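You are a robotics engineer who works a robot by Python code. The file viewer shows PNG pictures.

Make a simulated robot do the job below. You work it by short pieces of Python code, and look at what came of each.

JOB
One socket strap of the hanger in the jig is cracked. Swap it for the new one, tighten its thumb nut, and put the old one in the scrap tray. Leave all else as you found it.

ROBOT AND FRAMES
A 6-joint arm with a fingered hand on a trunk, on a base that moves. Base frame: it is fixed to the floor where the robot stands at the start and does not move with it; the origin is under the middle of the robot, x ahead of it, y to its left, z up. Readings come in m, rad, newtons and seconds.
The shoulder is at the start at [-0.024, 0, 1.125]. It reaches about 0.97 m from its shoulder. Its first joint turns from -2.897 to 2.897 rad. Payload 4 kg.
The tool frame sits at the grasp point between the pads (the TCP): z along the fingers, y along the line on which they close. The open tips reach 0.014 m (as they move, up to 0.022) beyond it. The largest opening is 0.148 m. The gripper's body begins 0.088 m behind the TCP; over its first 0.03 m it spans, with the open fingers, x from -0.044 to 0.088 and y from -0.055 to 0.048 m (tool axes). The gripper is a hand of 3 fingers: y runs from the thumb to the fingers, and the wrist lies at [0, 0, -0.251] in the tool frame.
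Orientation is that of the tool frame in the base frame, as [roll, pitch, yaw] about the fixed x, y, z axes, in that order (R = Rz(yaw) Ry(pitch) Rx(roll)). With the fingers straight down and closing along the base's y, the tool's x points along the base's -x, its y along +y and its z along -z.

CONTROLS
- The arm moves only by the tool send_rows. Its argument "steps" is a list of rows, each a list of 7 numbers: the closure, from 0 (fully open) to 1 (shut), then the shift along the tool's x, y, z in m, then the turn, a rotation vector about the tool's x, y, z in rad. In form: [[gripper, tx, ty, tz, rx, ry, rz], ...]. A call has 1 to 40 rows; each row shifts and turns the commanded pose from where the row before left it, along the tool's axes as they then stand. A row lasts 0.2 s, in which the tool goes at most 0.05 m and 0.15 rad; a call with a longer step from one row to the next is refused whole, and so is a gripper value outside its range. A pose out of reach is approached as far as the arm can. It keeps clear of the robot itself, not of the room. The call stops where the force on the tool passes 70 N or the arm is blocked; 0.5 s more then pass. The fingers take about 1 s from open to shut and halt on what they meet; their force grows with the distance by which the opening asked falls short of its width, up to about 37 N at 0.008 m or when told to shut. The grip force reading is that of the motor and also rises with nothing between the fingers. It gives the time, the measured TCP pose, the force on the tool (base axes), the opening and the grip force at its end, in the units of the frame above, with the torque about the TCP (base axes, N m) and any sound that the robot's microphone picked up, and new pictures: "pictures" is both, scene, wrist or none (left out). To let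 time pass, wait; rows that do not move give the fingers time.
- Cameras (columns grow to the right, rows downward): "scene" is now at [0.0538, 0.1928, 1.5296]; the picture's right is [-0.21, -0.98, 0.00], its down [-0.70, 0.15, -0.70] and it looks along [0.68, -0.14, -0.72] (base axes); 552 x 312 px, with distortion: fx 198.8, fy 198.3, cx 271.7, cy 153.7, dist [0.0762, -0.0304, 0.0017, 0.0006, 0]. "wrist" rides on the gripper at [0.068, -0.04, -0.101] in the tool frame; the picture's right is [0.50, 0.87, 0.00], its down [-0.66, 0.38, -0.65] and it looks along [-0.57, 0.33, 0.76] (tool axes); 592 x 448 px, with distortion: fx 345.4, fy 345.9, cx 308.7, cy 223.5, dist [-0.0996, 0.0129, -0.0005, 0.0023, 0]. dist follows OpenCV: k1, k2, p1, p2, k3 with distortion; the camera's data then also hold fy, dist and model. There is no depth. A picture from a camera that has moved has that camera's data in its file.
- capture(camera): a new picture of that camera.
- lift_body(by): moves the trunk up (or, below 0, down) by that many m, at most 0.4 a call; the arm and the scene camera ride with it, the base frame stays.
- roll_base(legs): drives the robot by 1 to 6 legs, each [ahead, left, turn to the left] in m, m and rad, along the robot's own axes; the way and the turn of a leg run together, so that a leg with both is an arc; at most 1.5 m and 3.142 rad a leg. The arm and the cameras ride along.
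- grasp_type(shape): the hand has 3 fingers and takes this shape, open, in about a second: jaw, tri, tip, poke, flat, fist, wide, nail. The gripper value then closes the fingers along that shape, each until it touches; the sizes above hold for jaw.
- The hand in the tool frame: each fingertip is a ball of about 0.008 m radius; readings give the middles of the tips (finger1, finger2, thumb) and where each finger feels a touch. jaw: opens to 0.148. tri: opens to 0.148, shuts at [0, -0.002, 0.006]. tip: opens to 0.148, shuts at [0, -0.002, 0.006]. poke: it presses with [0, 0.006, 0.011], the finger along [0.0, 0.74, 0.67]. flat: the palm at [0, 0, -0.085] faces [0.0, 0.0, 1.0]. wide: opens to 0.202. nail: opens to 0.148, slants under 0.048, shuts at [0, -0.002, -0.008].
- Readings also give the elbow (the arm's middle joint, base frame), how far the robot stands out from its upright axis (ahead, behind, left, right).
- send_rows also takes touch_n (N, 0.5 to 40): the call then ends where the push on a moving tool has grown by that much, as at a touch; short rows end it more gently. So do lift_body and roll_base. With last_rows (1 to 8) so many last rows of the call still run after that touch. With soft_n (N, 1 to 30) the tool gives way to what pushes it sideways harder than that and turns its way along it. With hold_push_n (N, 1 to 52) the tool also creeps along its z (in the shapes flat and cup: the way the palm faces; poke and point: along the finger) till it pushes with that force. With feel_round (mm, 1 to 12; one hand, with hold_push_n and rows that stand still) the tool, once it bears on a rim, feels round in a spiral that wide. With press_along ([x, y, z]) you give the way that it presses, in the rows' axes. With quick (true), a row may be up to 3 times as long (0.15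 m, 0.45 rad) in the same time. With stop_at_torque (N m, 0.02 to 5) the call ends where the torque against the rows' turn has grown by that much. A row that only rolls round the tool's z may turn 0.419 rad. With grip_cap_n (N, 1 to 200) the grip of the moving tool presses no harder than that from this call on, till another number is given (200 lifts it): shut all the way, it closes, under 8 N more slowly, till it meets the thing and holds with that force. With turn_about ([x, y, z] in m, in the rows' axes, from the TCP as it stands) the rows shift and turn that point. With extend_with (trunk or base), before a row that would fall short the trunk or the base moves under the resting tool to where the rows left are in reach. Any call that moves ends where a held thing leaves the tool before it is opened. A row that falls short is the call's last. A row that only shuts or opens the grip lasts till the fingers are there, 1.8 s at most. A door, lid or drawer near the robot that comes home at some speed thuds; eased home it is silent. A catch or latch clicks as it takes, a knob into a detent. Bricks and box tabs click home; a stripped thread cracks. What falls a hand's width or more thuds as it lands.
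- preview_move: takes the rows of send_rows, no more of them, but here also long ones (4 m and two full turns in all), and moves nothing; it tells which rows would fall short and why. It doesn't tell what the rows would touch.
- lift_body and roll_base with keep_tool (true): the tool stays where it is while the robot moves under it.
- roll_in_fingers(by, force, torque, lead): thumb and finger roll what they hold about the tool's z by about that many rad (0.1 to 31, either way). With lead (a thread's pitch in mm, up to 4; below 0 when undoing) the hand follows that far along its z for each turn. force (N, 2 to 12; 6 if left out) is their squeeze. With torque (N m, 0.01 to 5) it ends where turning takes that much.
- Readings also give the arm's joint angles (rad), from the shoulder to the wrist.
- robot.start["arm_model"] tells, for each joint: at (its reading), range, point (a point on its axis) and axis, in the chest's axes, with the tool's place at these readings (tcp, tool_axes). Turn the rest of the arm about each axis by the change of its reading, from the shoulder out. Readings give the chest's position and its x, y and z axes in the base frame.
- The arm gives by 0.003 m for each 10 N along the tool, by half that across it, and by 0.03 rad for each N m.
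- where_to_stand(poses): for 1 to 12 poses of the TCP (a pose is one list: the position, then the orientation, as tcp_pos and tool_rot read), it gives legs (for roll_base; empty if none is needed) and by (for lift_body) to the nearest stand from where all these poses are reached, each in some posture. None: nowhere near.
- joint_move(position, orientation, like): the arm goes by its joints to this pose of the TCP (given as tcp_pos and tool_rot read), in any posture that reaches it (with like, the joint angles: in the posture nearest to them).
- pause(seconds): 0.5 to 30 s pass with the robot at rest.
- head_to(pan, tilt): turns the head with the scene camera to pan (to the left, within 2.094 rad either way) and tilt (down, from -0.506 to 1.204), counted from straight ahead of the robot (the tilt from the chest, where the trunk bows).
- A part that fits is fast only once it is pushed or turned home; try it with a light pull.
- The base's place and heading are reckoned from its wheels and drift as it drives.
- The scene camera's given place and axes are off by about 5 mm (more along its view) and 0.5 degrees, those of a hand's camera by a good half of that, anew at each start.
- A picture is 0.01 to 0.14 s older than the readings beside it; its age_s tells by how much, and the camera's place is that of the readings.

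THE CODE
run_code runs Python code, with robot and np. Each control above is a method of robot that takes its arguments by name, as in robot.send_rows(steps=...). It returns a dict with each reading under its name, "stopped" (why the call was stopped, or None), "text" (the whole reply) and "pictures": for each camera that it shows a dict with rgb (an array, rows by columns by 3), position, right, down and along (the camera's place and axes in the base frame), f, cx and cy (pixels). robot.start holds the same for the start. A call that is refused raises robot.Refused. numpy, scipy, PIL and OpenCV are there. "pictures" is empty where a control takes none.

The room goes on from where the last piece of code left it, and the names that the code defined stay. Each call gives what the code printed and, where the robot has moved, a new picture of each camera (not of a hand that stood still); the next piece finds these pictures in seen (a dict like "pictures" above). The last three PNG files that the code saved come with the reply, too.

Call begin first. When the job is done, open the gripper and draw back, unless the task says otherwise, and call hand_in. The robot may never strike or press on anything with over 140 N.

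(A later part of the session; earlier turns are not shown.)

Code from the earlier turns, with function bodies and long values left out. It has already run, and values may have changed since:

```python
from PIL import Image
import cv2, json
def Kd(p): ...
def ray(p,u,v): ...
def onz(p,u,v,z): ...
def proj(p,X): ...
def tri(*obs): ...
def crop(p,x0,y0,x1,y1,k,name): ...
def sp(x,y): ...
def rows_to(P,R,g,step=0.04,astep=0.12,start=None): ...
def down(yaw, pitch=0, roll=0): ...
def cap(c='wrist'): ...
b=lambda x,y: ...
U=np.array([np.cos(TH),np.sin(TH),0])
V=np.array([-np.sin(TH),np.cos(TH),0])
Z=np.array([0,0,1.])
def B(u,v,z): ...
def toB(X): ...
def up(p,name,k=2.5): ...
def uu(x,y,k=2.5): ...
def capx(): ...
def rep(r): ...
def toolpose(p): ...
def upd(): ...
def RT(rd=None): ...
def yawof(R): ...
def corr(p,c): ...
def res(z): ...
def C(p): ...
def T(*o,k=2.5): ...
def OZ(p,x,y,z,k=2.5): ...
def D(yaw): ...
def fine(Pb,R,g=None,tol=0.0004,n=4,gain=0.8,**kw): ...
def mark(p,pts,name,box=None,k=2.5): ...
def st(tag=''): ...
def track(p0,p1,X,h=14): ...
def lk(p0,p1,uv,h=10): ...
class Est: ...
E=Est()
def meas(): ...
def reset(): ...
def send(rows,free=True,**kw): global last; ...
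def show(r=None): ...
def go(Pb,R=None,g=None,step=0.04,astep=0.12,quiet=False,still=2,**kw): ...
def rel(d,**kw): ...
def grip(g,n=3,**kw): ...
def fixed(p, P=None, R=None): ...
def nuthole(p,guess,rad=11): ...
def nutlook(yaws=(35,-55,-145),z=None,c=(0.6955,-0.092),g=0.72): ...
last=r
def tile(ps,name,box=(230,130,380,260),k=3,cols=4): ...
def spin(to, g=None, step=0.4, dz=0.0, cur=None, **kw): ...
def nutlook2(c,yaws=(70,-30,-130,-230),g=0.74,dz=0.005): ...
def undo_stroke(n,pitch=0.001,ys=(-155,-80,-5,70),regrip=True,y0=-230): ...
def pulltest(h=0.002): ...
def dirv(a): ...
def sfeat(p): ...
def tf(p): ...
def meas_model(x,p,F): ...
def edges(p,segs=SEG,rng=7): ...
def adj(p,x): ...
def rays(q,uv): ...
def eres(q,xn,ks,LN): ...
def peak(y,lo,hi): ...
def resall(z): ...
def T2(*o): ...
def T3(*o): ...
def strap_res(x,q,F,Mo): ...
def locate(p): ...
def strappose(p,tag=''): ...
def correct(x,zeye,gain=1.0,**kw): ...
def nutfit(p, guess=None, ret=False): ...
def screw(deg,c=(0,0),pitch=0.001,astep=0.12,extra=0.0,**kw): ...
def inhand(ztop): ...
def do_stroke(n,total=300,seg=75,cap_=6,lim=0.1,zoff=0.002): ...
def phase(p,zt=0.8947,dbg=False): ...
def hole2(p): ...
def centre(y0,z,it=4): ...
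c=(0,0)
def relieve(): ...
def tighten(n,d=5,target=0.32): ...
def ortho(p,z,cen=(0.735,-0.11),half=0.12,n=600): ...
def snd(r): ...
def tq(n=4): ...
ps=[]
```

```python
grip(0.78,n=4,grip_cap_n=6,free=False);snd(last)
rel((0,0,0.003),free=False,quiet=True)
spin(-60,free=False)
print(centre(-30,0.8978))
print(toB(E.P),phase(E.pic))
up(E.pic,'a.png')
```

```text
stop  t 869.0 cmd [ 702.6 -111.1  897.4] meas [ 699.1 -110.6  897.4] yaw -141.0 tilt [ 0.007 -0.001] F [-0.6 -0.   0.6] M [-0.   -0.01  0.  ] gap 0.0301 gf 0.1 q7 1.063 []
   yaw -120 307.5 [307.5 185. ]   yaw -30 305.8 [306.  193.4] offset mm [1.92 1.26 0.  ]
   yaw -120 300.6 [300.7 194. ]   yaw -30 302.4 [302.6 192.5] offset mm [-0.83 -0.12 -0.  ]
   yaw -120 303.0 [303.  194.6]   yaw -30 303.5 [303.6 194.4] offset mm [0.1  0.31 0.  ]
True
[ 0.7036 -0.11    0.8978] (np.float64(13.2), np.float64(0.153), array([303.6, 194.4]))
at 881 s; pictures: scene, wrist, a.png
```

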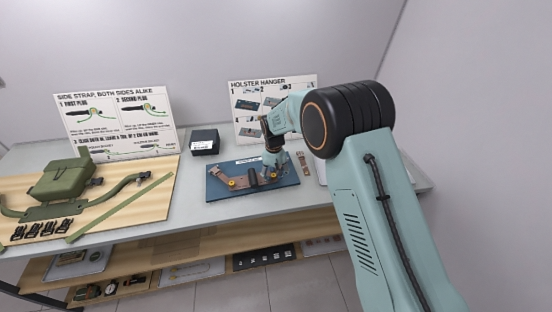

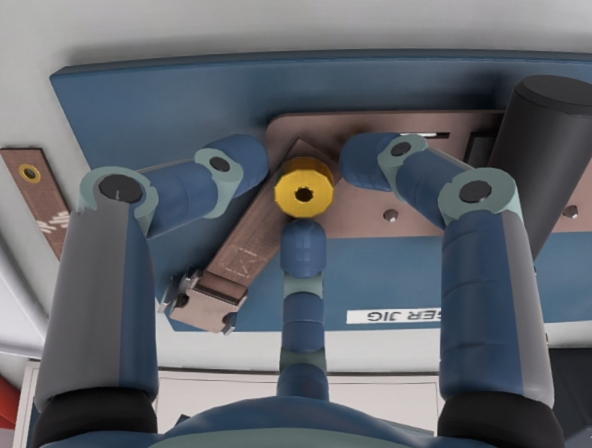

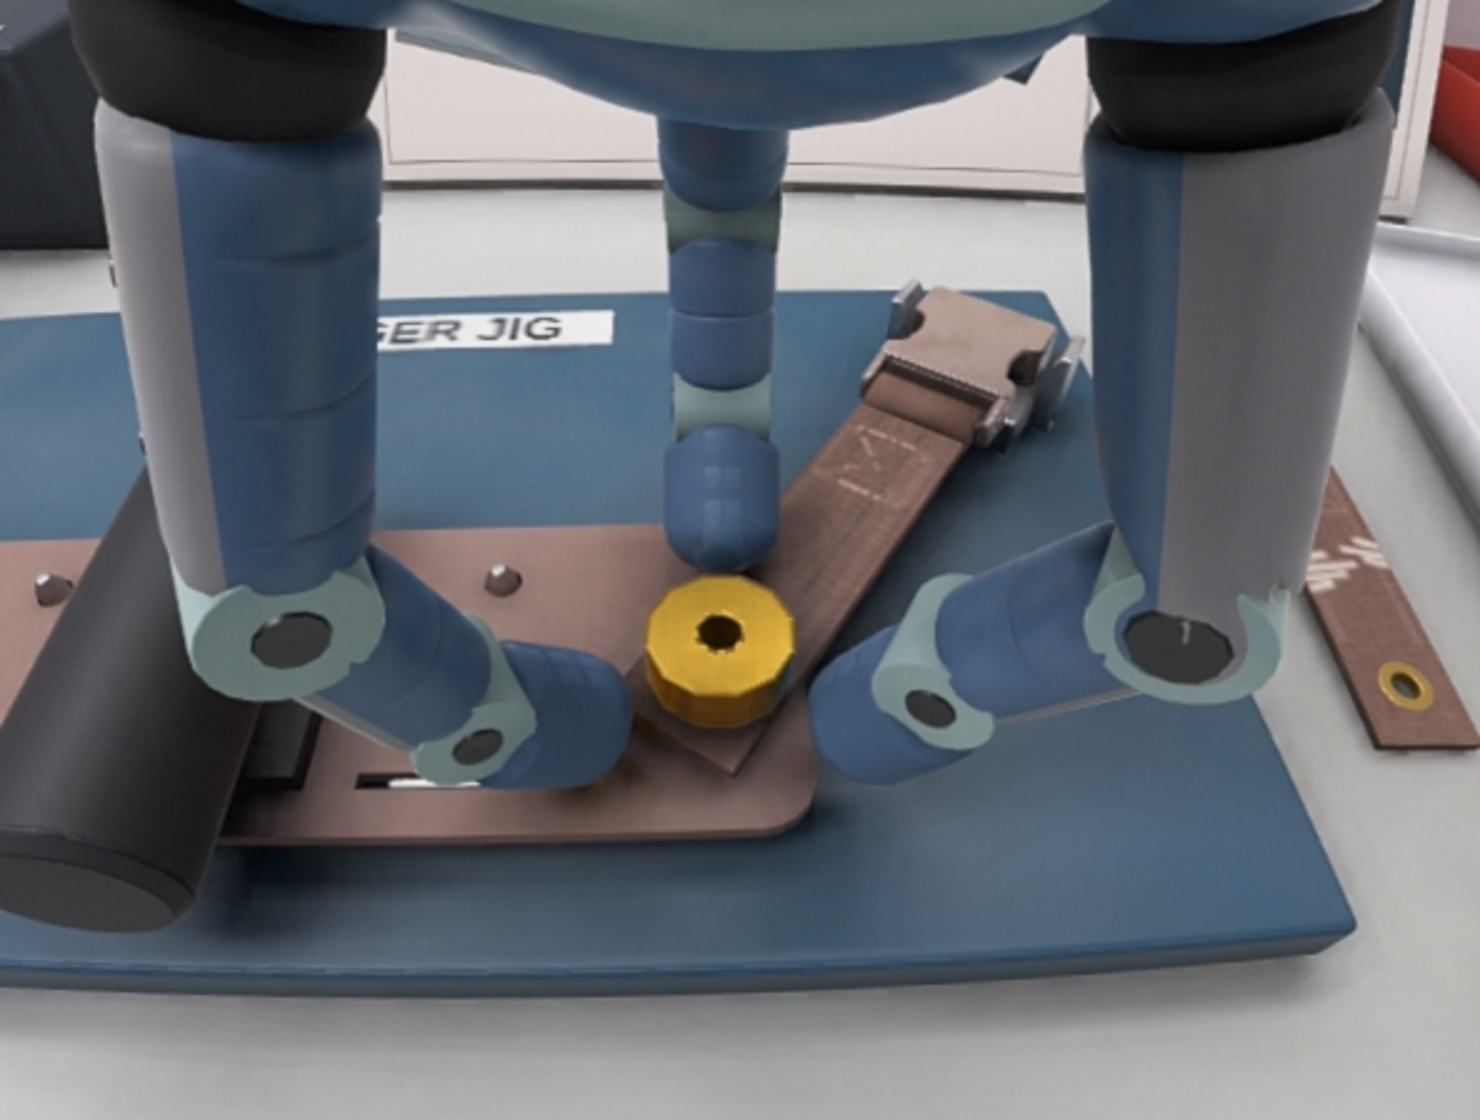

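```python
for capn in (6,10,14,17,20):
    r=grip(1.0,n=4,grip_cap_n=capn,free=False);snd(r)
    print([round(float(np.degrees(np.arctan2(t[1],t[0])))) for t in r['fingertips']],r['fingertips'],phase(E.pic))
    relieve()
    if abs(phase(E.pic)[2][0]-302.7)>4: break
up(E.pic,'a.png')
```

```text
stop  t 882.6 cmd [ 703.6 -110.   897.8] meas [ 702.9 -109.6  897.8] yaw -30.1 tilt [0.002 0.001] F [-0.2 -0.3  1.1] M [0.07 0.06 0.07] gap 0.0171 gf 6.3 q7 -0.88 []
[30, 149, -91] [[0.0159, 0.0091, 0.0077], [-0.0152, 0.0091, 0.0061], [-0.0003, -0.0163, 0.0059]] (np.float64(12.1), np.float64(0.112), array([304. , 196.4]))
stop  t 884.1 cmd [ 703.6 -110.   897.8] meas [ 702.7 -109.5  897.7] yaw -30.0 tilt [0.001 0.002] F [-1.4 -0.3  0.6] M [0.08 0.02 0.05] gap 0.0163 gf 10.4 q7 -0.881 []
[30, 149, -91] [[0.0159, 0.0091, 0.0077], [-0.0152, 0.0091, 0.0061], [-0.0003, -0.0163, 0.0059]] (np.float64(12.3), np.float64(0.123), array([303.9, 196.7]))
stop  t 885.6 cmd [ 703.6 -110.   897.8] meas [ 702.6 -109.6  897.7] yaw -30.0 tilt [0.    0.003] F [-1.8 -0.5  0.4] M [0.08 0.09 0.04] gap 0.0163 gf 14.0 q7 -0.883 []
[30, 146, -90] [[0.0159, 0.0091, 0.0077], [-0.0139, 0.0094, 0.0059], [0.0, -0.0151, 0.0058]] (np.float64(12.6), np.float64(0.153), array([304.3, 197. ]))
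   relieve [-2.2 -1.   0.5] -> [-1.8 -0.6  0.4]
stop  t 887.8 cmd [ 703.2 -110.2  897.8] meas [ 702.6 -109.8  897.8] yaw -29.9 tilt [-0.002  0.002] F [-2.2 -0.8  0.2] M [0.11 0.14 0.11] gap 0.0168 gf 16.5 q7 -0.887 []
[30, 147, -90] [[0.0159, 0.0091, 0.0077], [-0.014, 0.0091, 0.005], [0.0, -0.0151, 0.0058]] (np.float64(12.0), np.float64(0.146), array([304.4, 197.5]))
   relieve [-1.9 -1.   0.5] -> [-1.4 -0.4  0.2]
stop  t 890.0 cmd [ 702.7 -110.5  897.8] meas [ 701.9 -109.9  898.2] yaw -29.9 tilt [-0.001  0.002] F [-1.3 -0.4  0.1] M [0.13 0.09 0.09] gap 0.0168 gf 20.2 q7 -0.887 []
[32, 147, -90] [[0.0159, 0.0099, 0.0056], [-0.014, 0.0091, 0.005], [0.0, -0.0151, 0.0058]] (np.float64(12.1), np.float64(0.146), array([304.5, 197.7]))
at 891 s; pictures: scene, wrist, a.png
```

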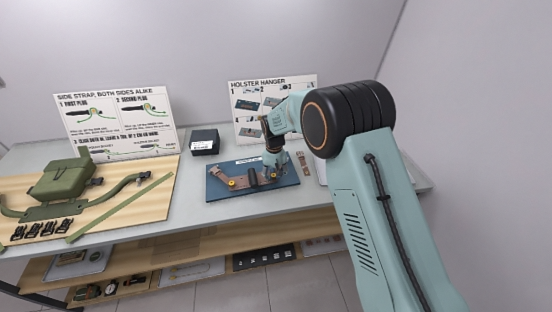

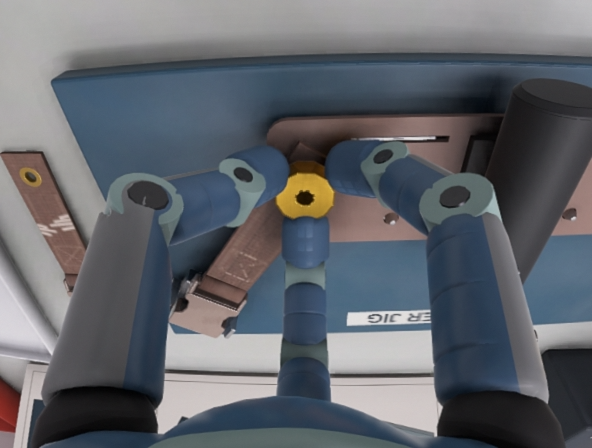

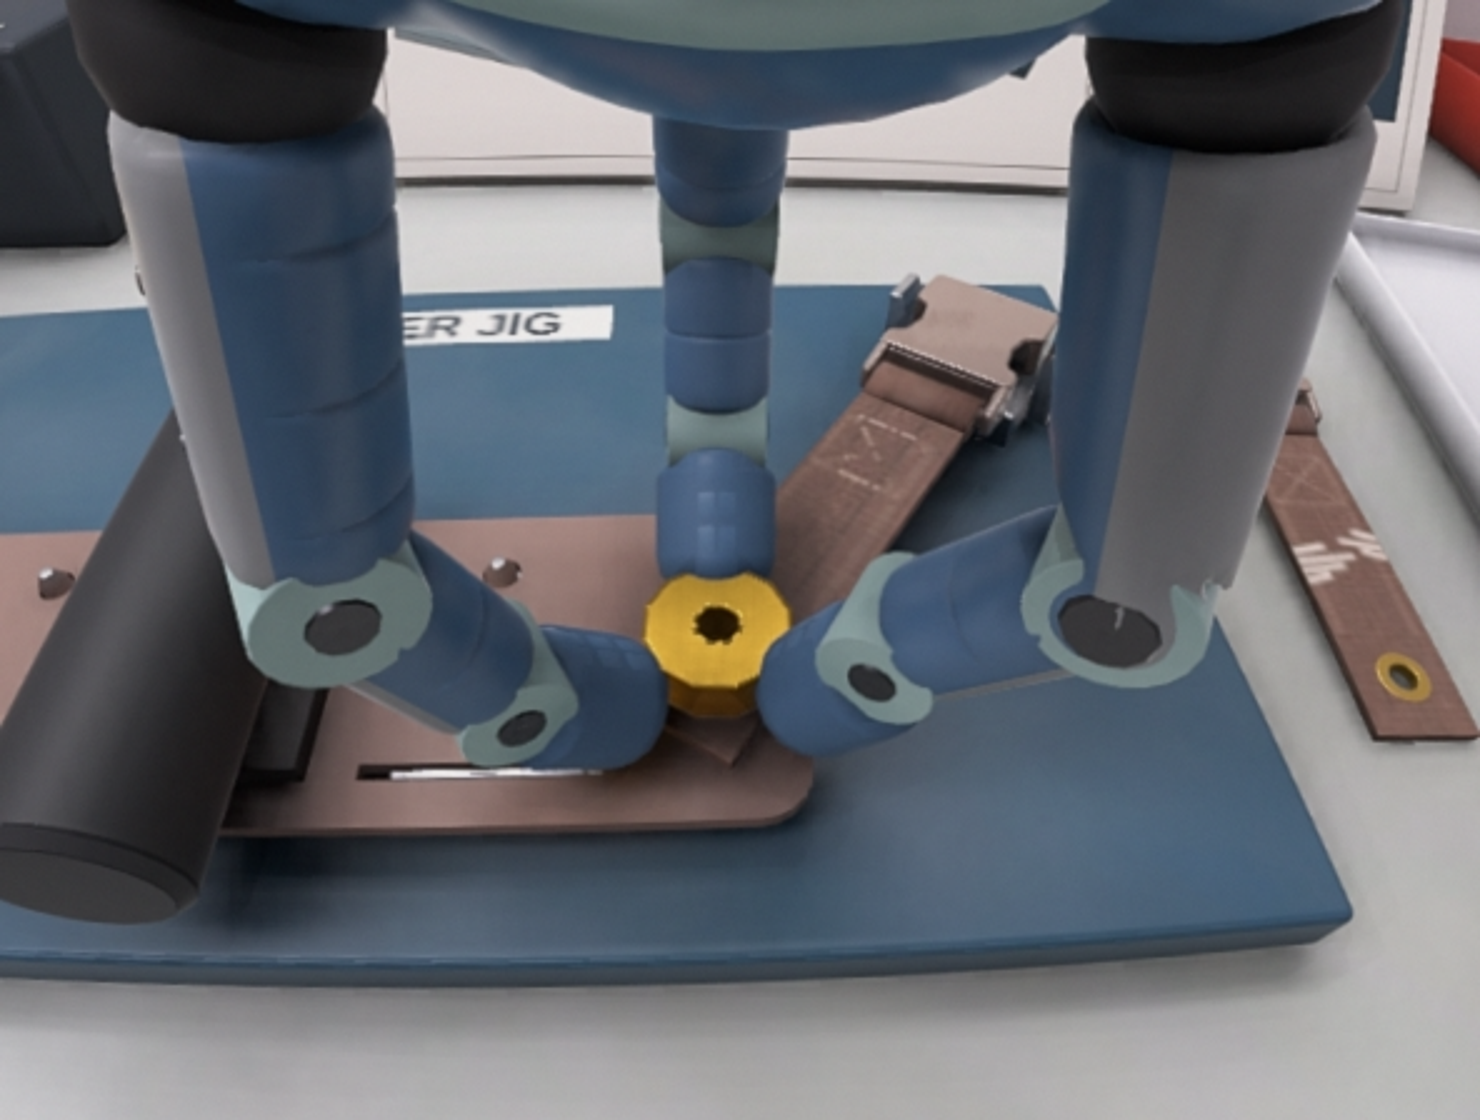

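```python
ps=[]
tighten(6,d=4,target=0.27);snd(last)
up(E.pic,'a.png')
```

```text
yaw -33.6 tq 0.200 nut 11.2 [304.4 197.1] F [-2.7 -0.6  0. ] touch z [0.0139, 0.0061, 0.0059] tips z [0.0076, 0.0054, 0.0058] [27, 145, -90] 20.2 
   relieve [-3.  -0.5 -0.1] -> [-1.  -0.4 -0.1]
yaw -37.1 tq 0.373 nut 11.3 [304.6 198.1] F [-0.6 -0.2  0.1] touch z [0.0147, 0.0071, 0.0064] tips z [0.0071, 0.0054, 0.0058] [26, 145, -90] 20.0
at 898 s; pictures: scene, wrist, a.png
```

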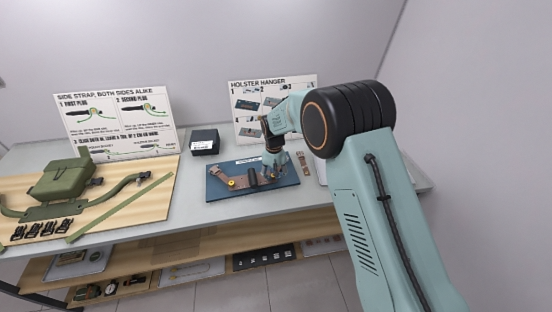

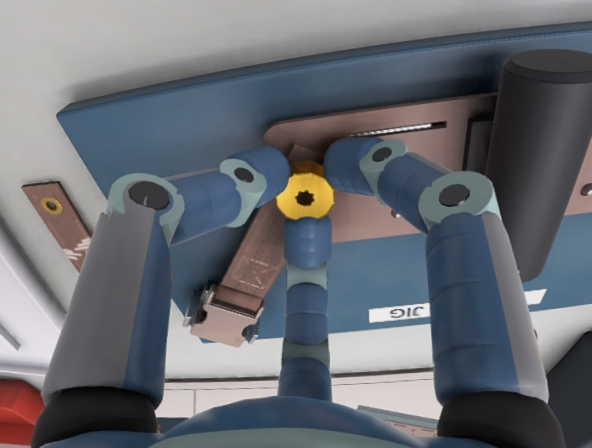

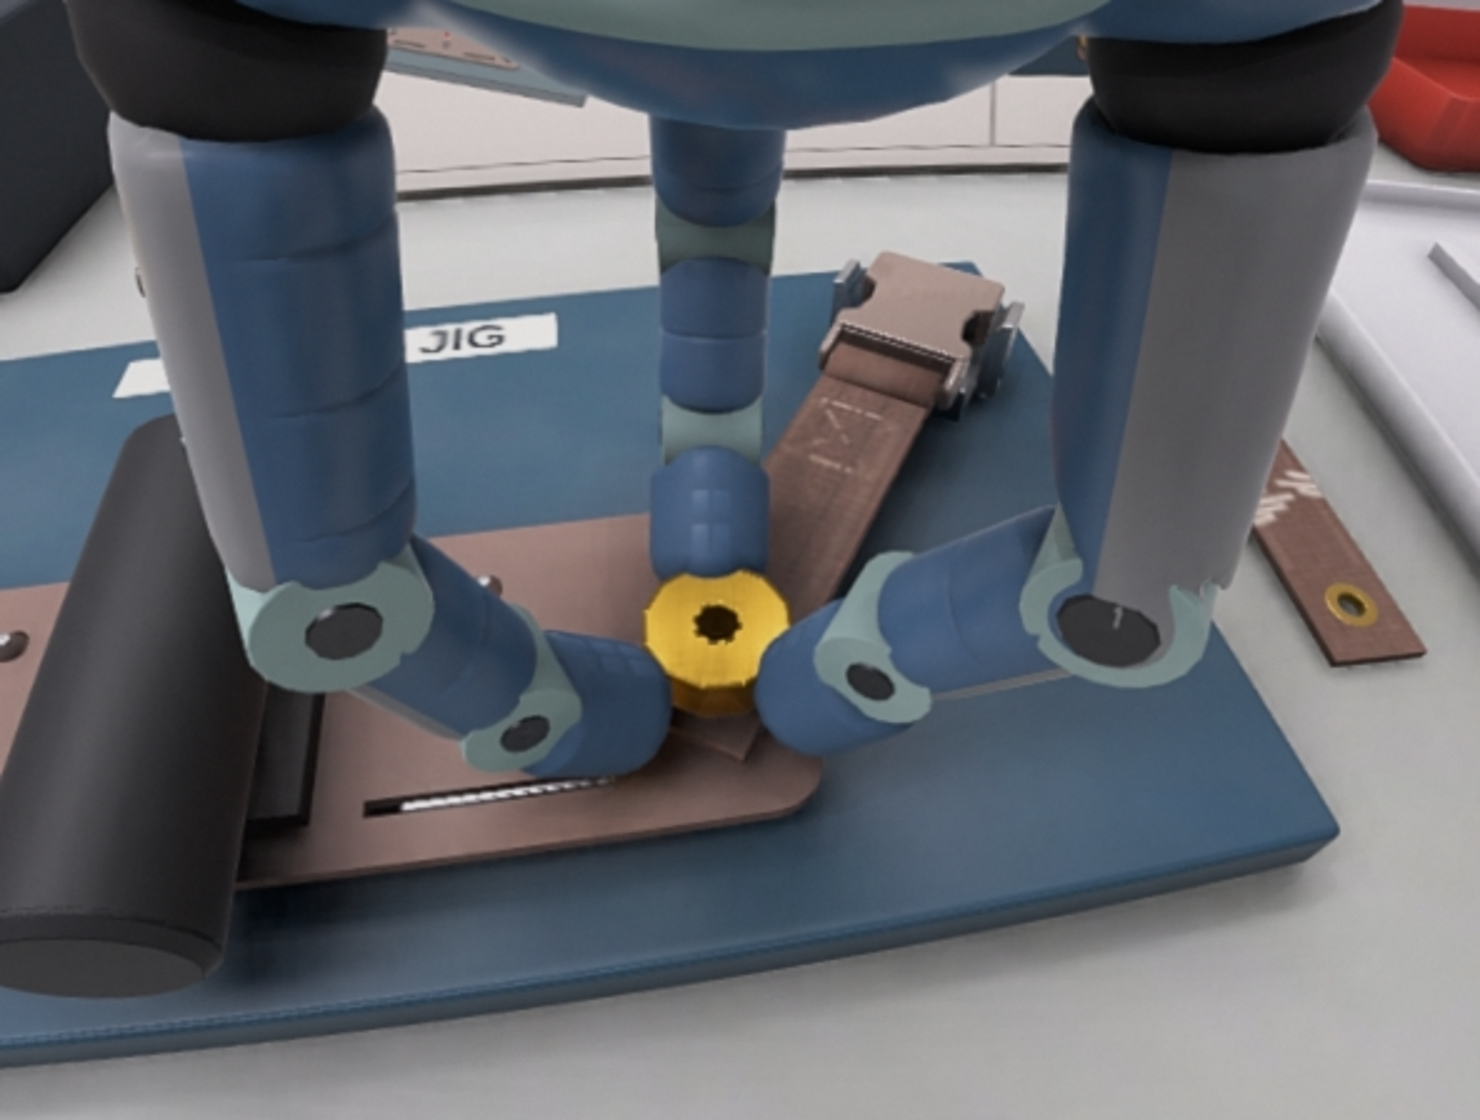

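```python
screw(-6,c=c,pitch=0.0,astep=0.045)
grip(0.78,n=4,grip_cap_n=6,free=False);snd(last)
rel((0.0005,0.0003,0.003),free=False,quiet=True)
print(centre(-93,0.8982))
print(toB(E.P),phase(E.pic),last['fingertips'],last.get('touch'))
up(E.pic,'a.png')
```

```text
stop  t 901.1 cmd [ 702.2 -110.5  897.8] meas [ 701.5 -111.   897.2] yaw -32.1 tilt [-0.002 -0.005] F [-0.1  0.8  0.1] M [-0.01  0.    0.  ] gap 0.0335 gf 0.2 q7 -0.841 []
   yaw -183 302.4 [302.4 188.4]   yaw -93 303.7 [304.1 189.5] offset mm [0.33 0.29 0.  ]
   yaw -183 300.3 [300.1 195.1]   yaw -93 301.8 [302.2 191.6] offset mm [-0.77  0.7  -0.  ]
   yaw -183 305.3 [305.1 193.7]   yaw -93 301.1 [301.5 194.9] offset mm [-0.1  -1.21  0.  ]
   yaw -183 302.4 [302.3 193.8]   yaw -93 302.5 [302.9 195.6] offset mm [-0.11  0.07 -0.  ]
True
[ 0.7022 -0.1104  0.8982] (np.float64(12.4), np.float64(0.15), array([302.9, 195.6])) [[0.0213, 0.0122, 0.006], [-0.0206, 0.0131, 0.0059], [-0.0001, -0.0242, 0.0059]] None
at 917 s; pictures: scene, wrist, a.png
```

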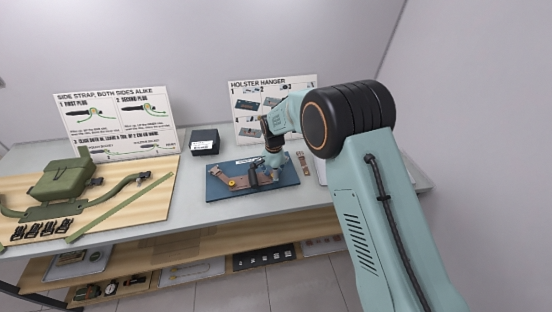

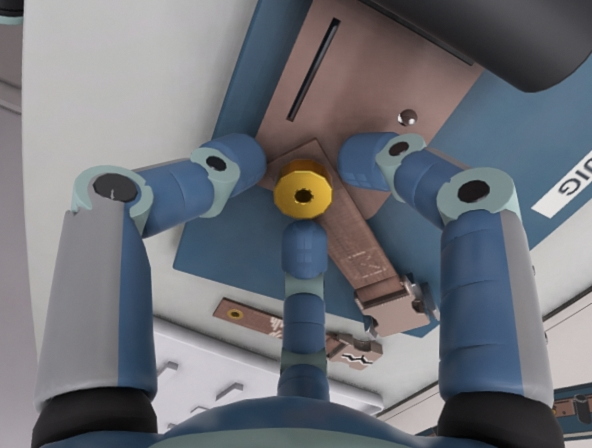

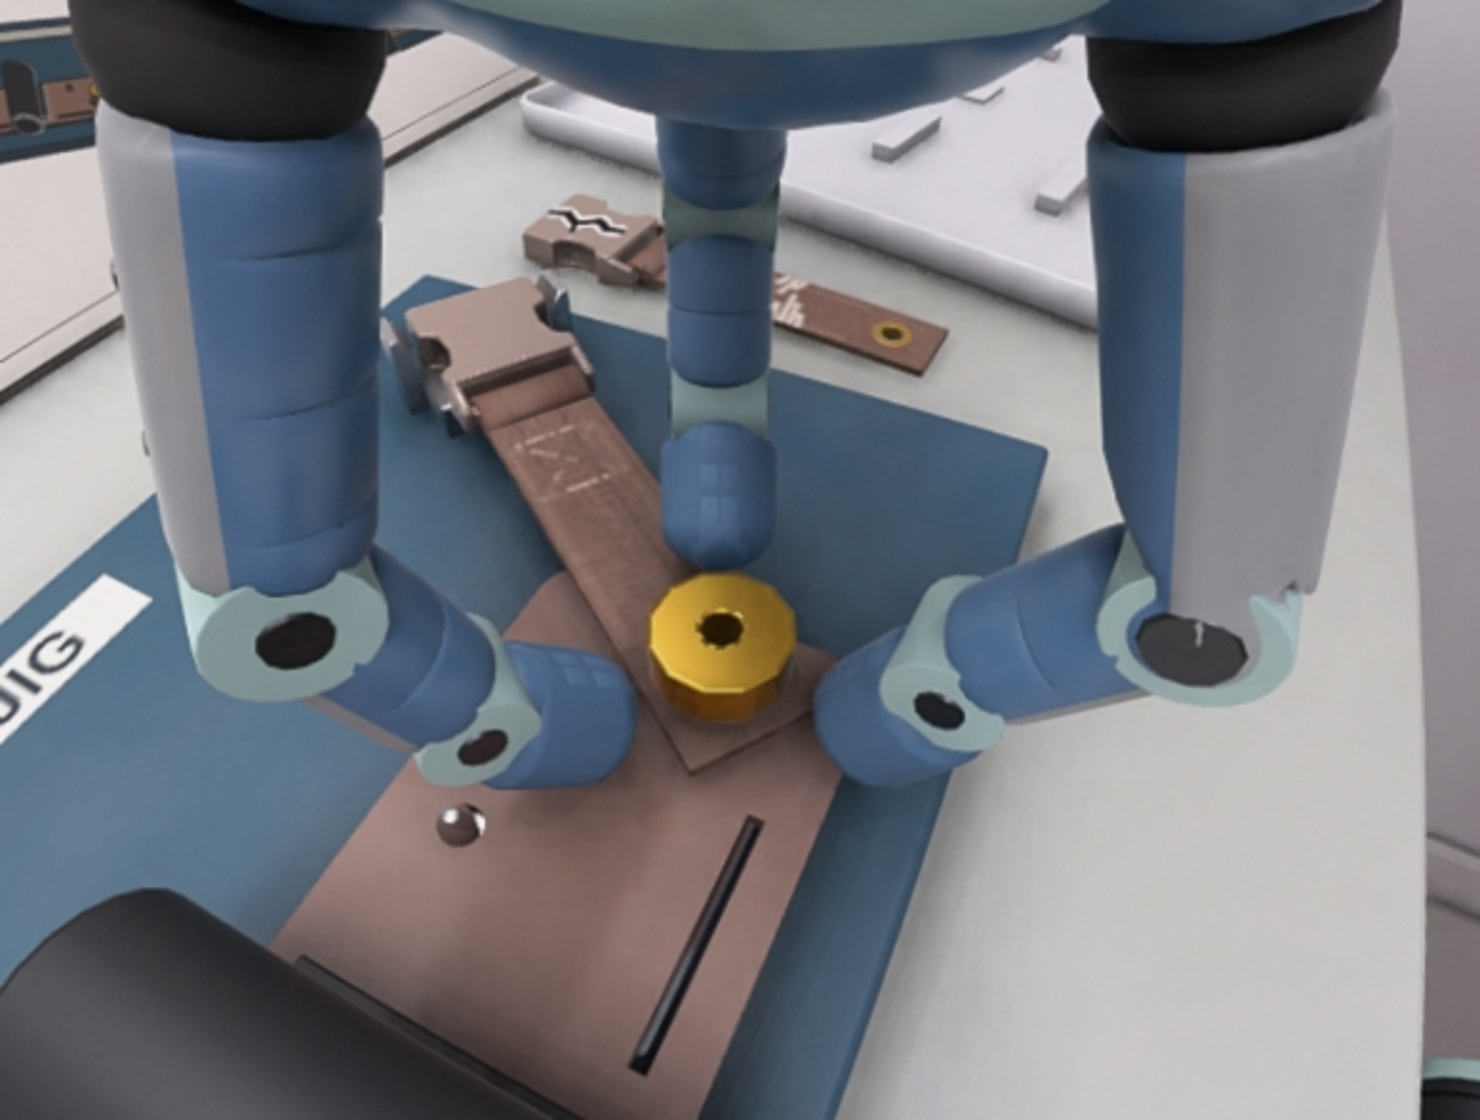

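```python
for capn in (6,10,14,17,20):
    r=grip(1.0,n=4,grip_cap_n=capn,free=False);snd(r)
    ph=phase(E.pic)
    print([round(float(np.degrees(np.arctan2(t[1],t[0])))) for t in r['fingertips']],r['fingertips'],r.get('touch'),ph)
    relieve()
    if abs(ph[2][0]-302.7)>4: break
up(E.pic,'a.png')
```

```text
stop  t 918.3 cmd [ 702.2 -110.4  898.2] meas [ 702.4 -109.3  897.8] yaw -93.0 tilt [0.001 0.001] F [0.4 0.1 0.4] M [-0.   -0.01 -0.02] gap 0.0194 gf 6.0 q7 0.22 []
[29, 145, -92] [[0.0148, 0.0083, 0.0062], [-0.0153, 0.0109, 0.0044], [-0.0005, -0.018, 0.0051]] [[0.0107, 0.0047, 0.0062], [-0.0117, 0.0073, 0.0054], [0.0012, -0.0115, 0.0055]] (np.float64(11.8), np.float64(0.13), array([302.4, 196.3]))
stop  t 919.8 cmd [ 702.2 -110.4  898.2] meas [ 701.1 -109.2  897.7] yaw -93.0 tilt [0.001 0.002] F [ 0.3 -0.   0. ] M [ 0.01 -0.02  0.  ] gap 0.0196 gf 9.9 q7 0.22 []
[29, 145, -89] [[0.0148, 0.0083, 0.0062], [-0.0153, 0.0109, 0.0044], [0.0003, -0.0158, 0.0035]] [[0.0097, 0.0053, 0.0063], [-0.0113, 0.0069, 0.0047], [0.001, -0.0111, 0.0048]] (np.float64(11.8), np.float64(0.138), array([302.7, 196.4]))
stop  t 921.3 cmd [ 702.2 -110.4  898.2] meas [ 701.2 -109.2  897.6] yaw -93.0 tilt [0.001 0.002] F [ 0.2 -0.3 -0.1] M [-0.03 -0.01 -0.01] gap 0.0191 gf 13.3 q7 0.22 []
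[29, 146, -89] [[0.0148, 0.0083, 0.0062], [-0.0153, 0.0102, 0.005], [0.0003, -0.0158, 0.0035]] [[0.0102, 0.0043, 0.0063], [-0.0116, 0.0063, 0.0044], [0.0016, -0.0098, 0.0048]] (np.float64(12.2), np.float64(0.123), array([302.6, 196.2]))
stop  t 922.8 cmd [ 702.2 -110.4  898.2] meas [ 701.2 -109.2  897.5] yaw -92.9 tilt [0.001 0.002] F [ 0.1 -0.3 -0.2] M [0.03 0.01 0.01] gap 0.0197 gf 17.1 q7 0.22 []
[32, 146, -89] [[0.0137, 0.0084, 0.0054], [-0.0153, 0.0102, 0.005], [0.0003, -0.0158, 0.0035]] [[0.0109, 0.0049, 0.005], [-0.0109, 0.0073, 0.0049], [0.0012, -0.0108, 0.0054]] (np.float64(11.7), np.float64(0.145), array([302.8, 196.5]))
stop  t 924.3 cmd [ 702.2 -110.4  898.2] meas [ 701.1 -109.1  897.5] yaw -92.9 tilt [0.001 0.002] F [ 0.1 -0.4  0. ] M [0.   0.   0.03] gap 0.0201 gf 20.1 q7 0.218 []
[32, 148, -89] [[0.0137, 0.0084, 0.0054], [-0.0152, 0.0094, 0.0056], [0.0003, -0.0158, 0.0035]] [[0.0103, 0.0045, 0.0049], [-0.011, 0.0068, 0.0045], [0.0008, -0.0113, 0.0048]] (np.float64(11.9), np.float64(0.147), array([302.7, 196.6]))
at 925 s; pictures: scene, wrist, a.png
```

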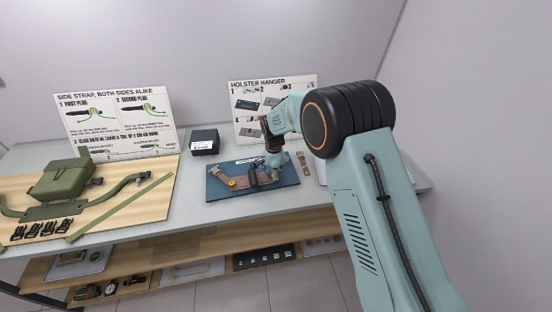

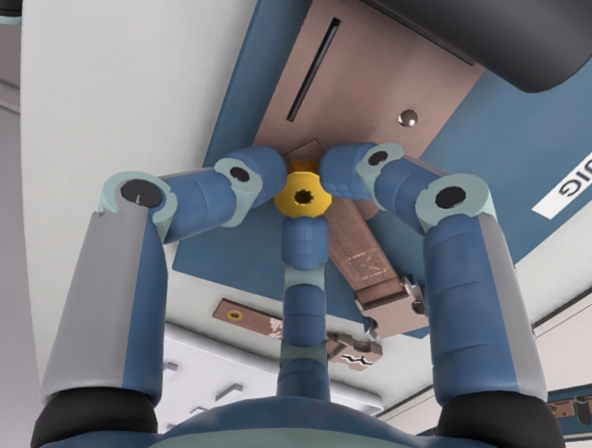

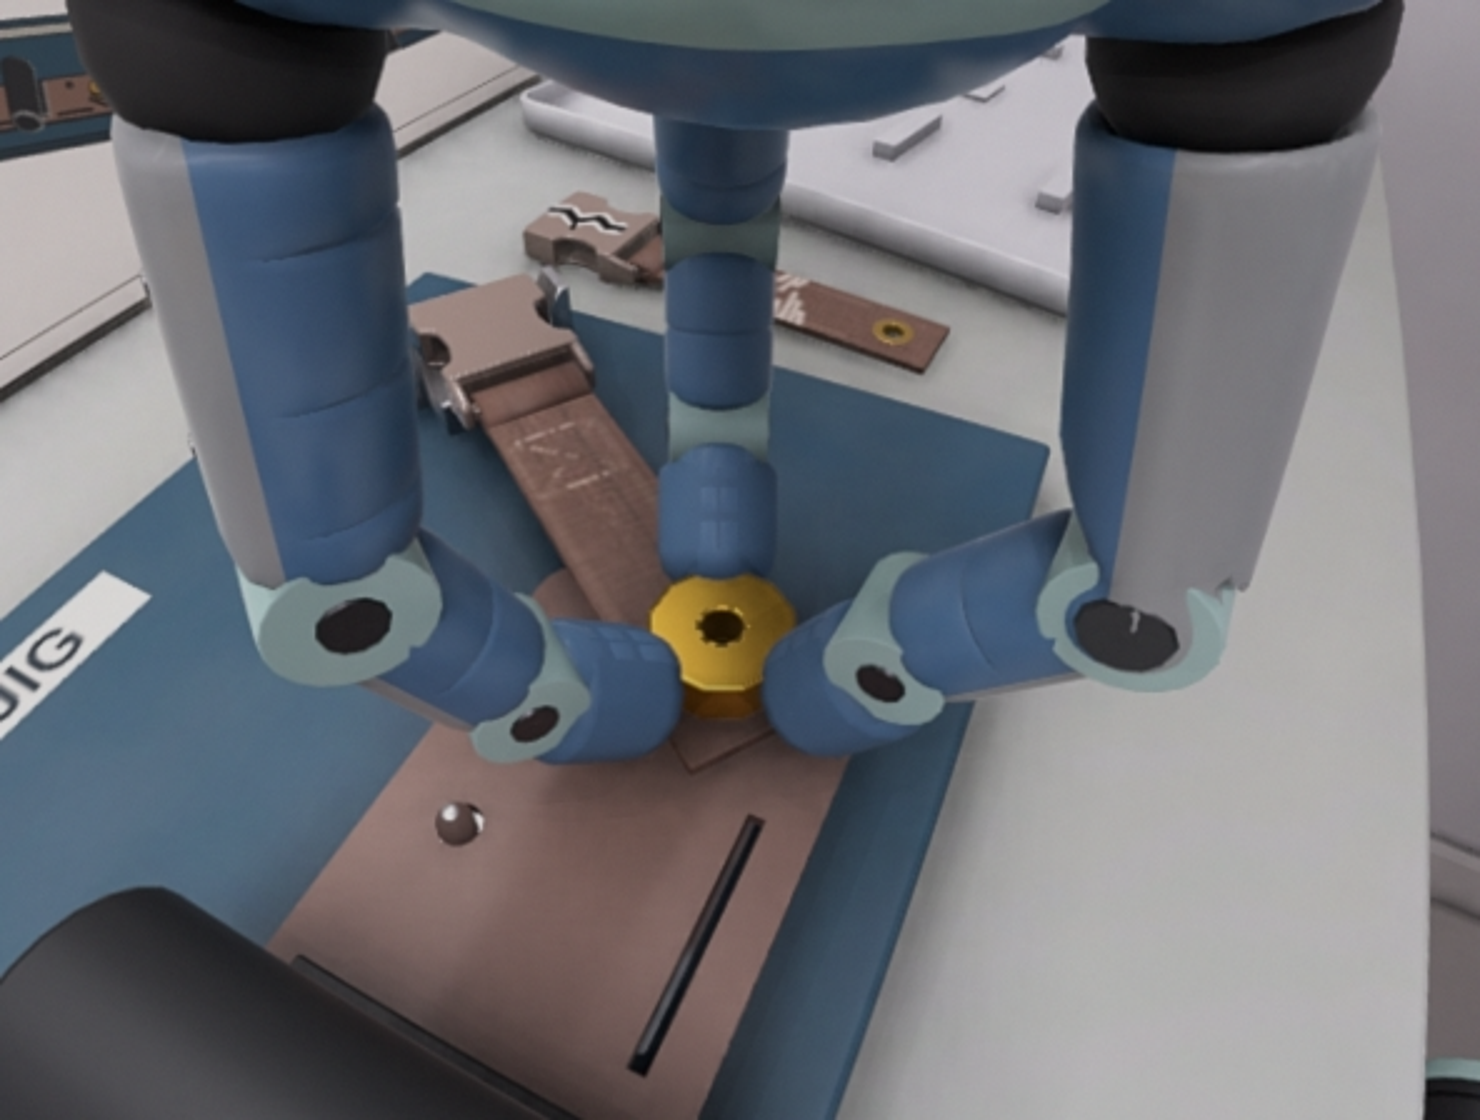

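```python
ps=[]
tighten(8,d=4,target=0.275);snd(last)
up(E.pic,'a.png')
```

```text
yaw -96.8 tq 0.040 nut 11.8 [303.7 196.1] F [-0.3  0.1 -0.2] touch z [0.0052, 0.0054, 0.005] tips z [0.0055, 0.0056, 0.0035] [25, 148, -89] 20.0 
yaw -100.8 tq 0.090 nut 11.7 [304.9 196.1] F [-0.7 -0.3 -0. ] touch z [0.0068, 0.0044, 0.0051] tips z [0.0059, 0.0057, 0.005] [25, 146, -89] 19.7 
yaw -104.5 tq 0.143 nut 12.0 [305.2 196.9] F [-2.5  1.1  0.2] touch z [0.0055, 0.0043, 0.0051] tips z [0.0048, 0.0049, 0.0053] [25, 147, -87] 19.6 
   relieve [-2.5  1.3  0.2] -> [-2.6  1.5  0.2]
yaw -108.7 tq 0.190 nut 12.2 [305.4 197.2] F [-2.   2.3  0. ] touch z [0.005, 0.0049, 0.0049] tips z [0.0048, 0.0044, 0.0052] [25, 147, -92] 19.8 
   relieve [-2.1  3.   0.2] -> [0.2 2.8 0.2]
yaw -112.6 tq 0.117 nut 11.7 [305.4 199.7] F [1.8 4.2 0.3] touch z [0.005, 0.0047, 0.0038] tips z [0.0054, 0.005, 0.0035] [24, 145, -92] 19.9
at 942 s; pictures: scene, wrist, a.png
```

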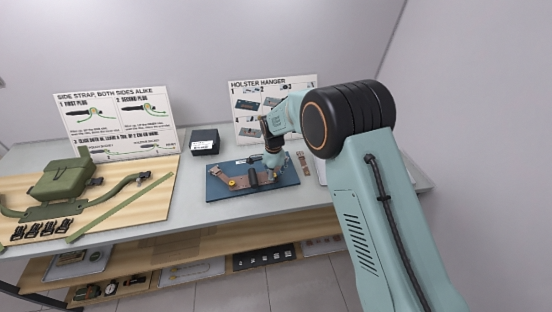

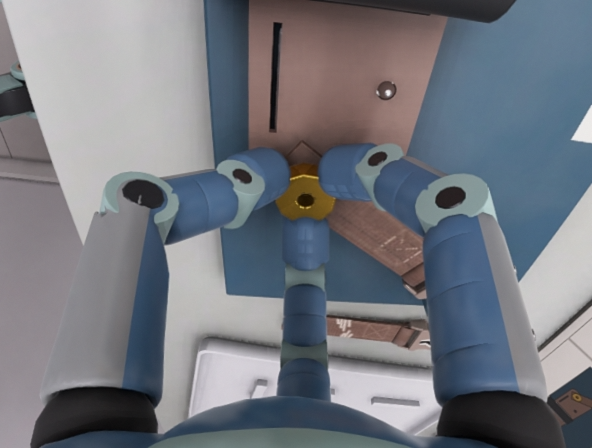

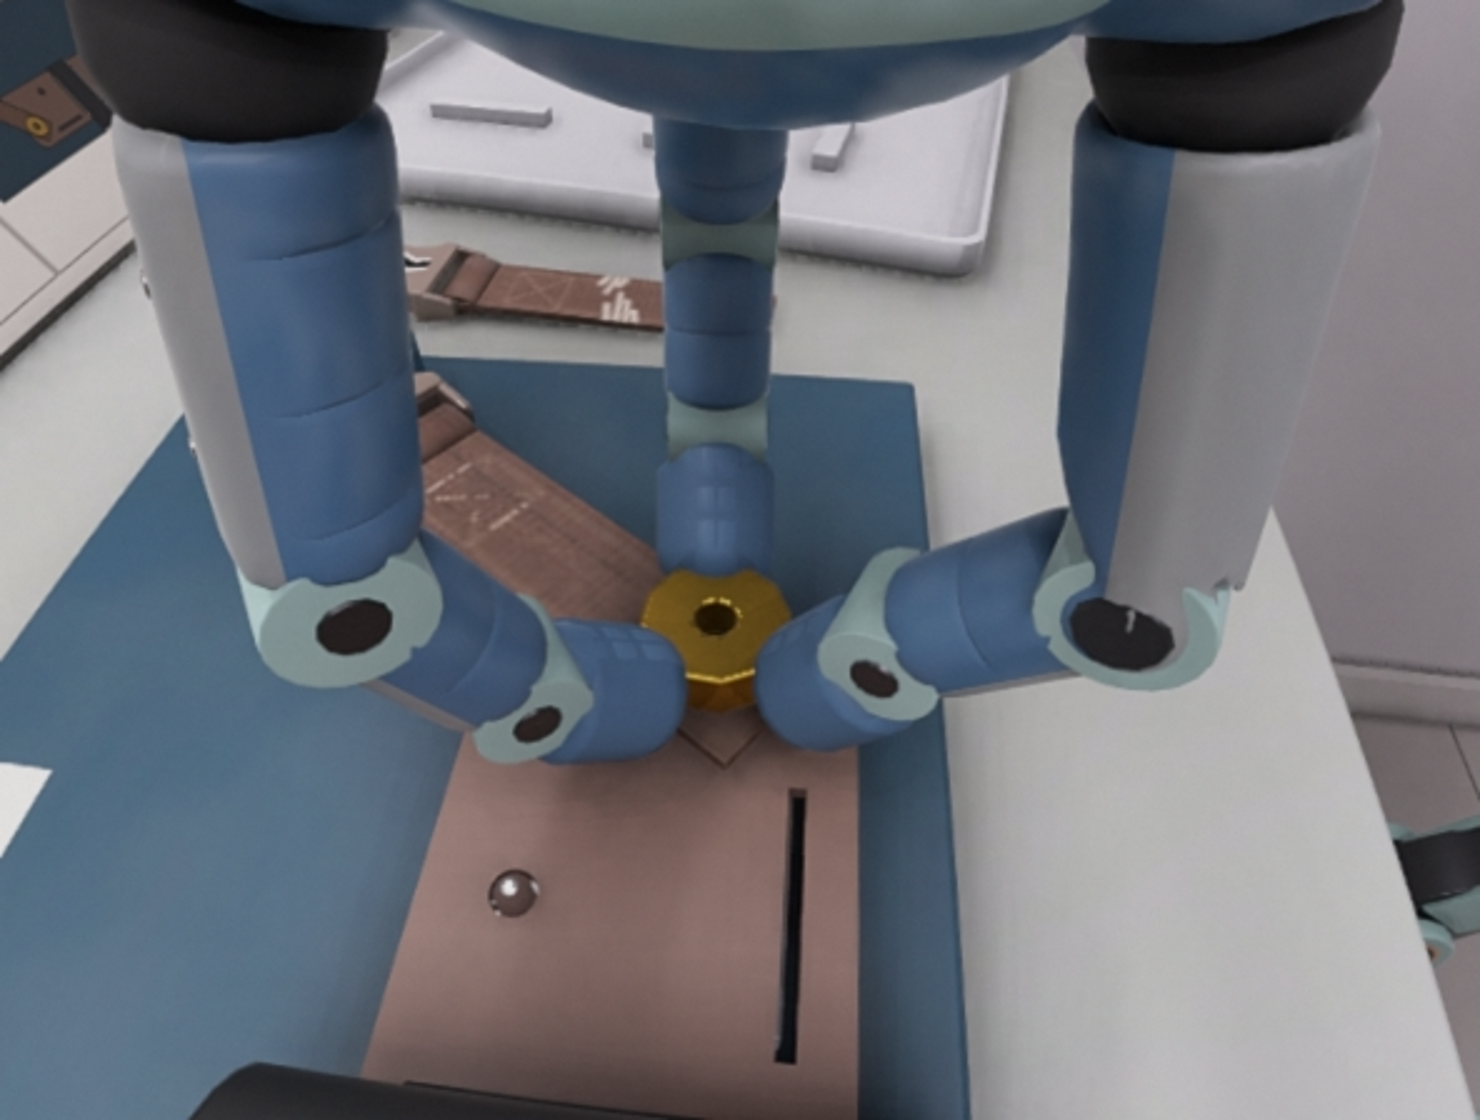

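```python
grip(0.78,n=4,grip_cap_n=6,free=False);snd(last)
rel((0.0,0.0,0.003),free=False,quiet=True)
print(centre(-93,0.8980,it=6))
print(toB(E.P),phase(E.pic),last['fingertips'],last.get('touch'))
ok=True
for capn in (6,10,14,18,22,25,28):
    r=grip(1.0,n=3,grip_cap_n=capn,free=False);snd(r)
    ph=phase(E.pic)
    print([round(float(np.degrees(np.arctan2(t[1],t[0])))) for t in r['fingertips']],[t[2] for t in r['fingertips']],[t and t[2] for t in r.get('touch')],ph)
    if abs(ph[2][0]-302.7)>3 or np.linalg.norm(r['mean force'])>2.5: ok=False;break
print(ok)
up(E.pic,'a.png')
```

```text
stop  t 944.3 cmd [ 701.5 -109.8  898.1] meas [ 703.2 -107.   897.7] yaw -112.5 tilt [ 0.009 -0.001] F [0.1 0.2 0.2] M [ 0.01 -0.04 -0.04] gap 0.0321 gf 0.1 q7 0.565 []
   yaw -183 307.7 [307.6 184.7]   yaw -93 307.4 [307.8 192. ] offset mm [ 2.63 -0.95  0.  ]
   yaw -183 303.9 [303.8 194.9]   yaw -93 300.8 [301.2 193.3] offset mm [-0.47 -0.77  0.  ]
   yaw -183 302.1 [302.  195.4]   yaw -93 305.9 [306.2 193.7] offset mm [1.03 0.8  0.  ]
   yaw -183 301.9 [301.7 196.3]   yaw -93 300.6 [300.9 191. ] offset mm [-0.91 -0.09 -0.  ]
   yaw -183 300.8 [300.7 196.2]   yaw -93 301.8 [302.3 193.2] offset mm [-0.66  0.53 -0.  ]
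   yaw -183 305.9 [305.7 194.4]   yaw -93 302.1 [302.5 192.5] offset mm [ 0.35 -1.26  0.  ]
False
[ 0.7033 -0.1114  0.898 ] (np.float64(11.8), np.float64(0.128), array([302.1, 191.4])) [[0.0209, 0.012, 0.0055], [-0.0211, 0.0118, 0.0062], [0.0003, -0.0243, 0.0057]] None
stop  t 969.3 cmd [ 703.3 -111.4  898. ] meas [ 704.3 -110.1  898. ] yaw -93.2 tilt [0.002 0.002] F [-0.4 -0.1  0.3] M [ 0.    0.04 -0.02] gap 0.0178 gf 5.7 q7 0.22 []
[29, 152, -92] [0.0059, 0.0062, 0.0064] [0.0055, 0.0054, 0.0063] (np.float64(11.4), np.float64(0.148), array([303.7, 191.2]))
stop  t 970.0 cmd [ 703.3 -111.4  898. ] meas [ 704.3 -110.2  897.8] yaw -93.2 tilt [0.002 0.001] F [-0.5 -0.3  0. ] M [0.02 0.04 0.02] gap 0.0183 gf 9.9 q7 0.22 []
[31, 152, -92] [0.0059, 0.0062, 0.0064] [0.0063, 0.0066, 0.006] (np.float64(11.8), np.float64(0.16), array([303.7, 191.2]))
stop  t 970.7 cmd [ 703.3 -111.4  898. ] meas [ 704.2 -110.1  897.8] yaw -93.2 tilt [0.002 0.001] F [-0.8 -0.4 -0.2] M [-0.04  0.04 -0.03] gap 0.0189 gf 13.7 q7 0.222 []
[27, 152, -91] [0.0052, 0.0062, 0.0049] [0.0055, 0.0056, 0.0052] (np.float64(12.2), np.float64(0.166), array([304.1, 191.6]))
stop  t 971.4 cmd [ 703.3 -111.4  898. ] meas [ 704.3 -110.2  897.8] yaw -93.2 tilt [0.002 0.001] F [-0.9 -0.6  0. ] M [ 0.04  0.02 -0.05] gap 0.0188 gf 18.1 q7 0.222 []
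[27, 155, -91] [0.0052, 0.0048, 0.0049] [0.0051, 0.0055, 0.0043] (np.float64(12.0), np.float64(0.176), array([304.3, 191.6]))
stop  t 972.1 cmd [ 703.3 -111.4  898. ] meas [ 704.3 -110.2  897.8] yaw -93.3 tilt [0.002 0.001] F [-0.8 -0.6 -0.3] M [ 0.01 -0.01 -0.01] gap 0.0188 gf 22.0 q7 0.222 []
[27, 152, -91] [0.0052, 0.0058, 0.0049] [0.0047, 0.0047, 0.0052] (np.float64(12.5), np.float64(0.167), array([304.4, 191.7]))
stop  t 972.8 cmd [ 703.3 -111.4  898. ] meas [ 704.2 -110.3  897.7] yaw -93.3 tilt [0.002 0.001] F [-1.3 -0.8 -0.1] M [-0.02  0.01 -0.08] gap 0.0188 gf 24.8 q7 0.222 []
[27, 152, -91] [0.0052, 0.0058, 0.0049] [0.0048, 0.0051, 0.0048] (np.float64(12.6), np.float64(0.17), array([304.7, 191.8]))
stop  t 973.5 cmd [ 703.3 -111.4  898. ] meas [ 704.2 -110.3  897.7] yaw -93.3 tilt [0.002 0.002] F [-0.9 -0.7  0. ] M [ 0.02 -0.01 -0.1 ] gap 0.0189 gf 28.0 q7 0.222 []
[27, 155, -91] [0.0052, 0.0046, 0.0049] [0.0051, 0.0052, 0.0053] (np.float64(12.7), np.float64(0.204), array([304.9, 191.8]))
True
at 974 s; pictures: scene, wrist, a.png
```

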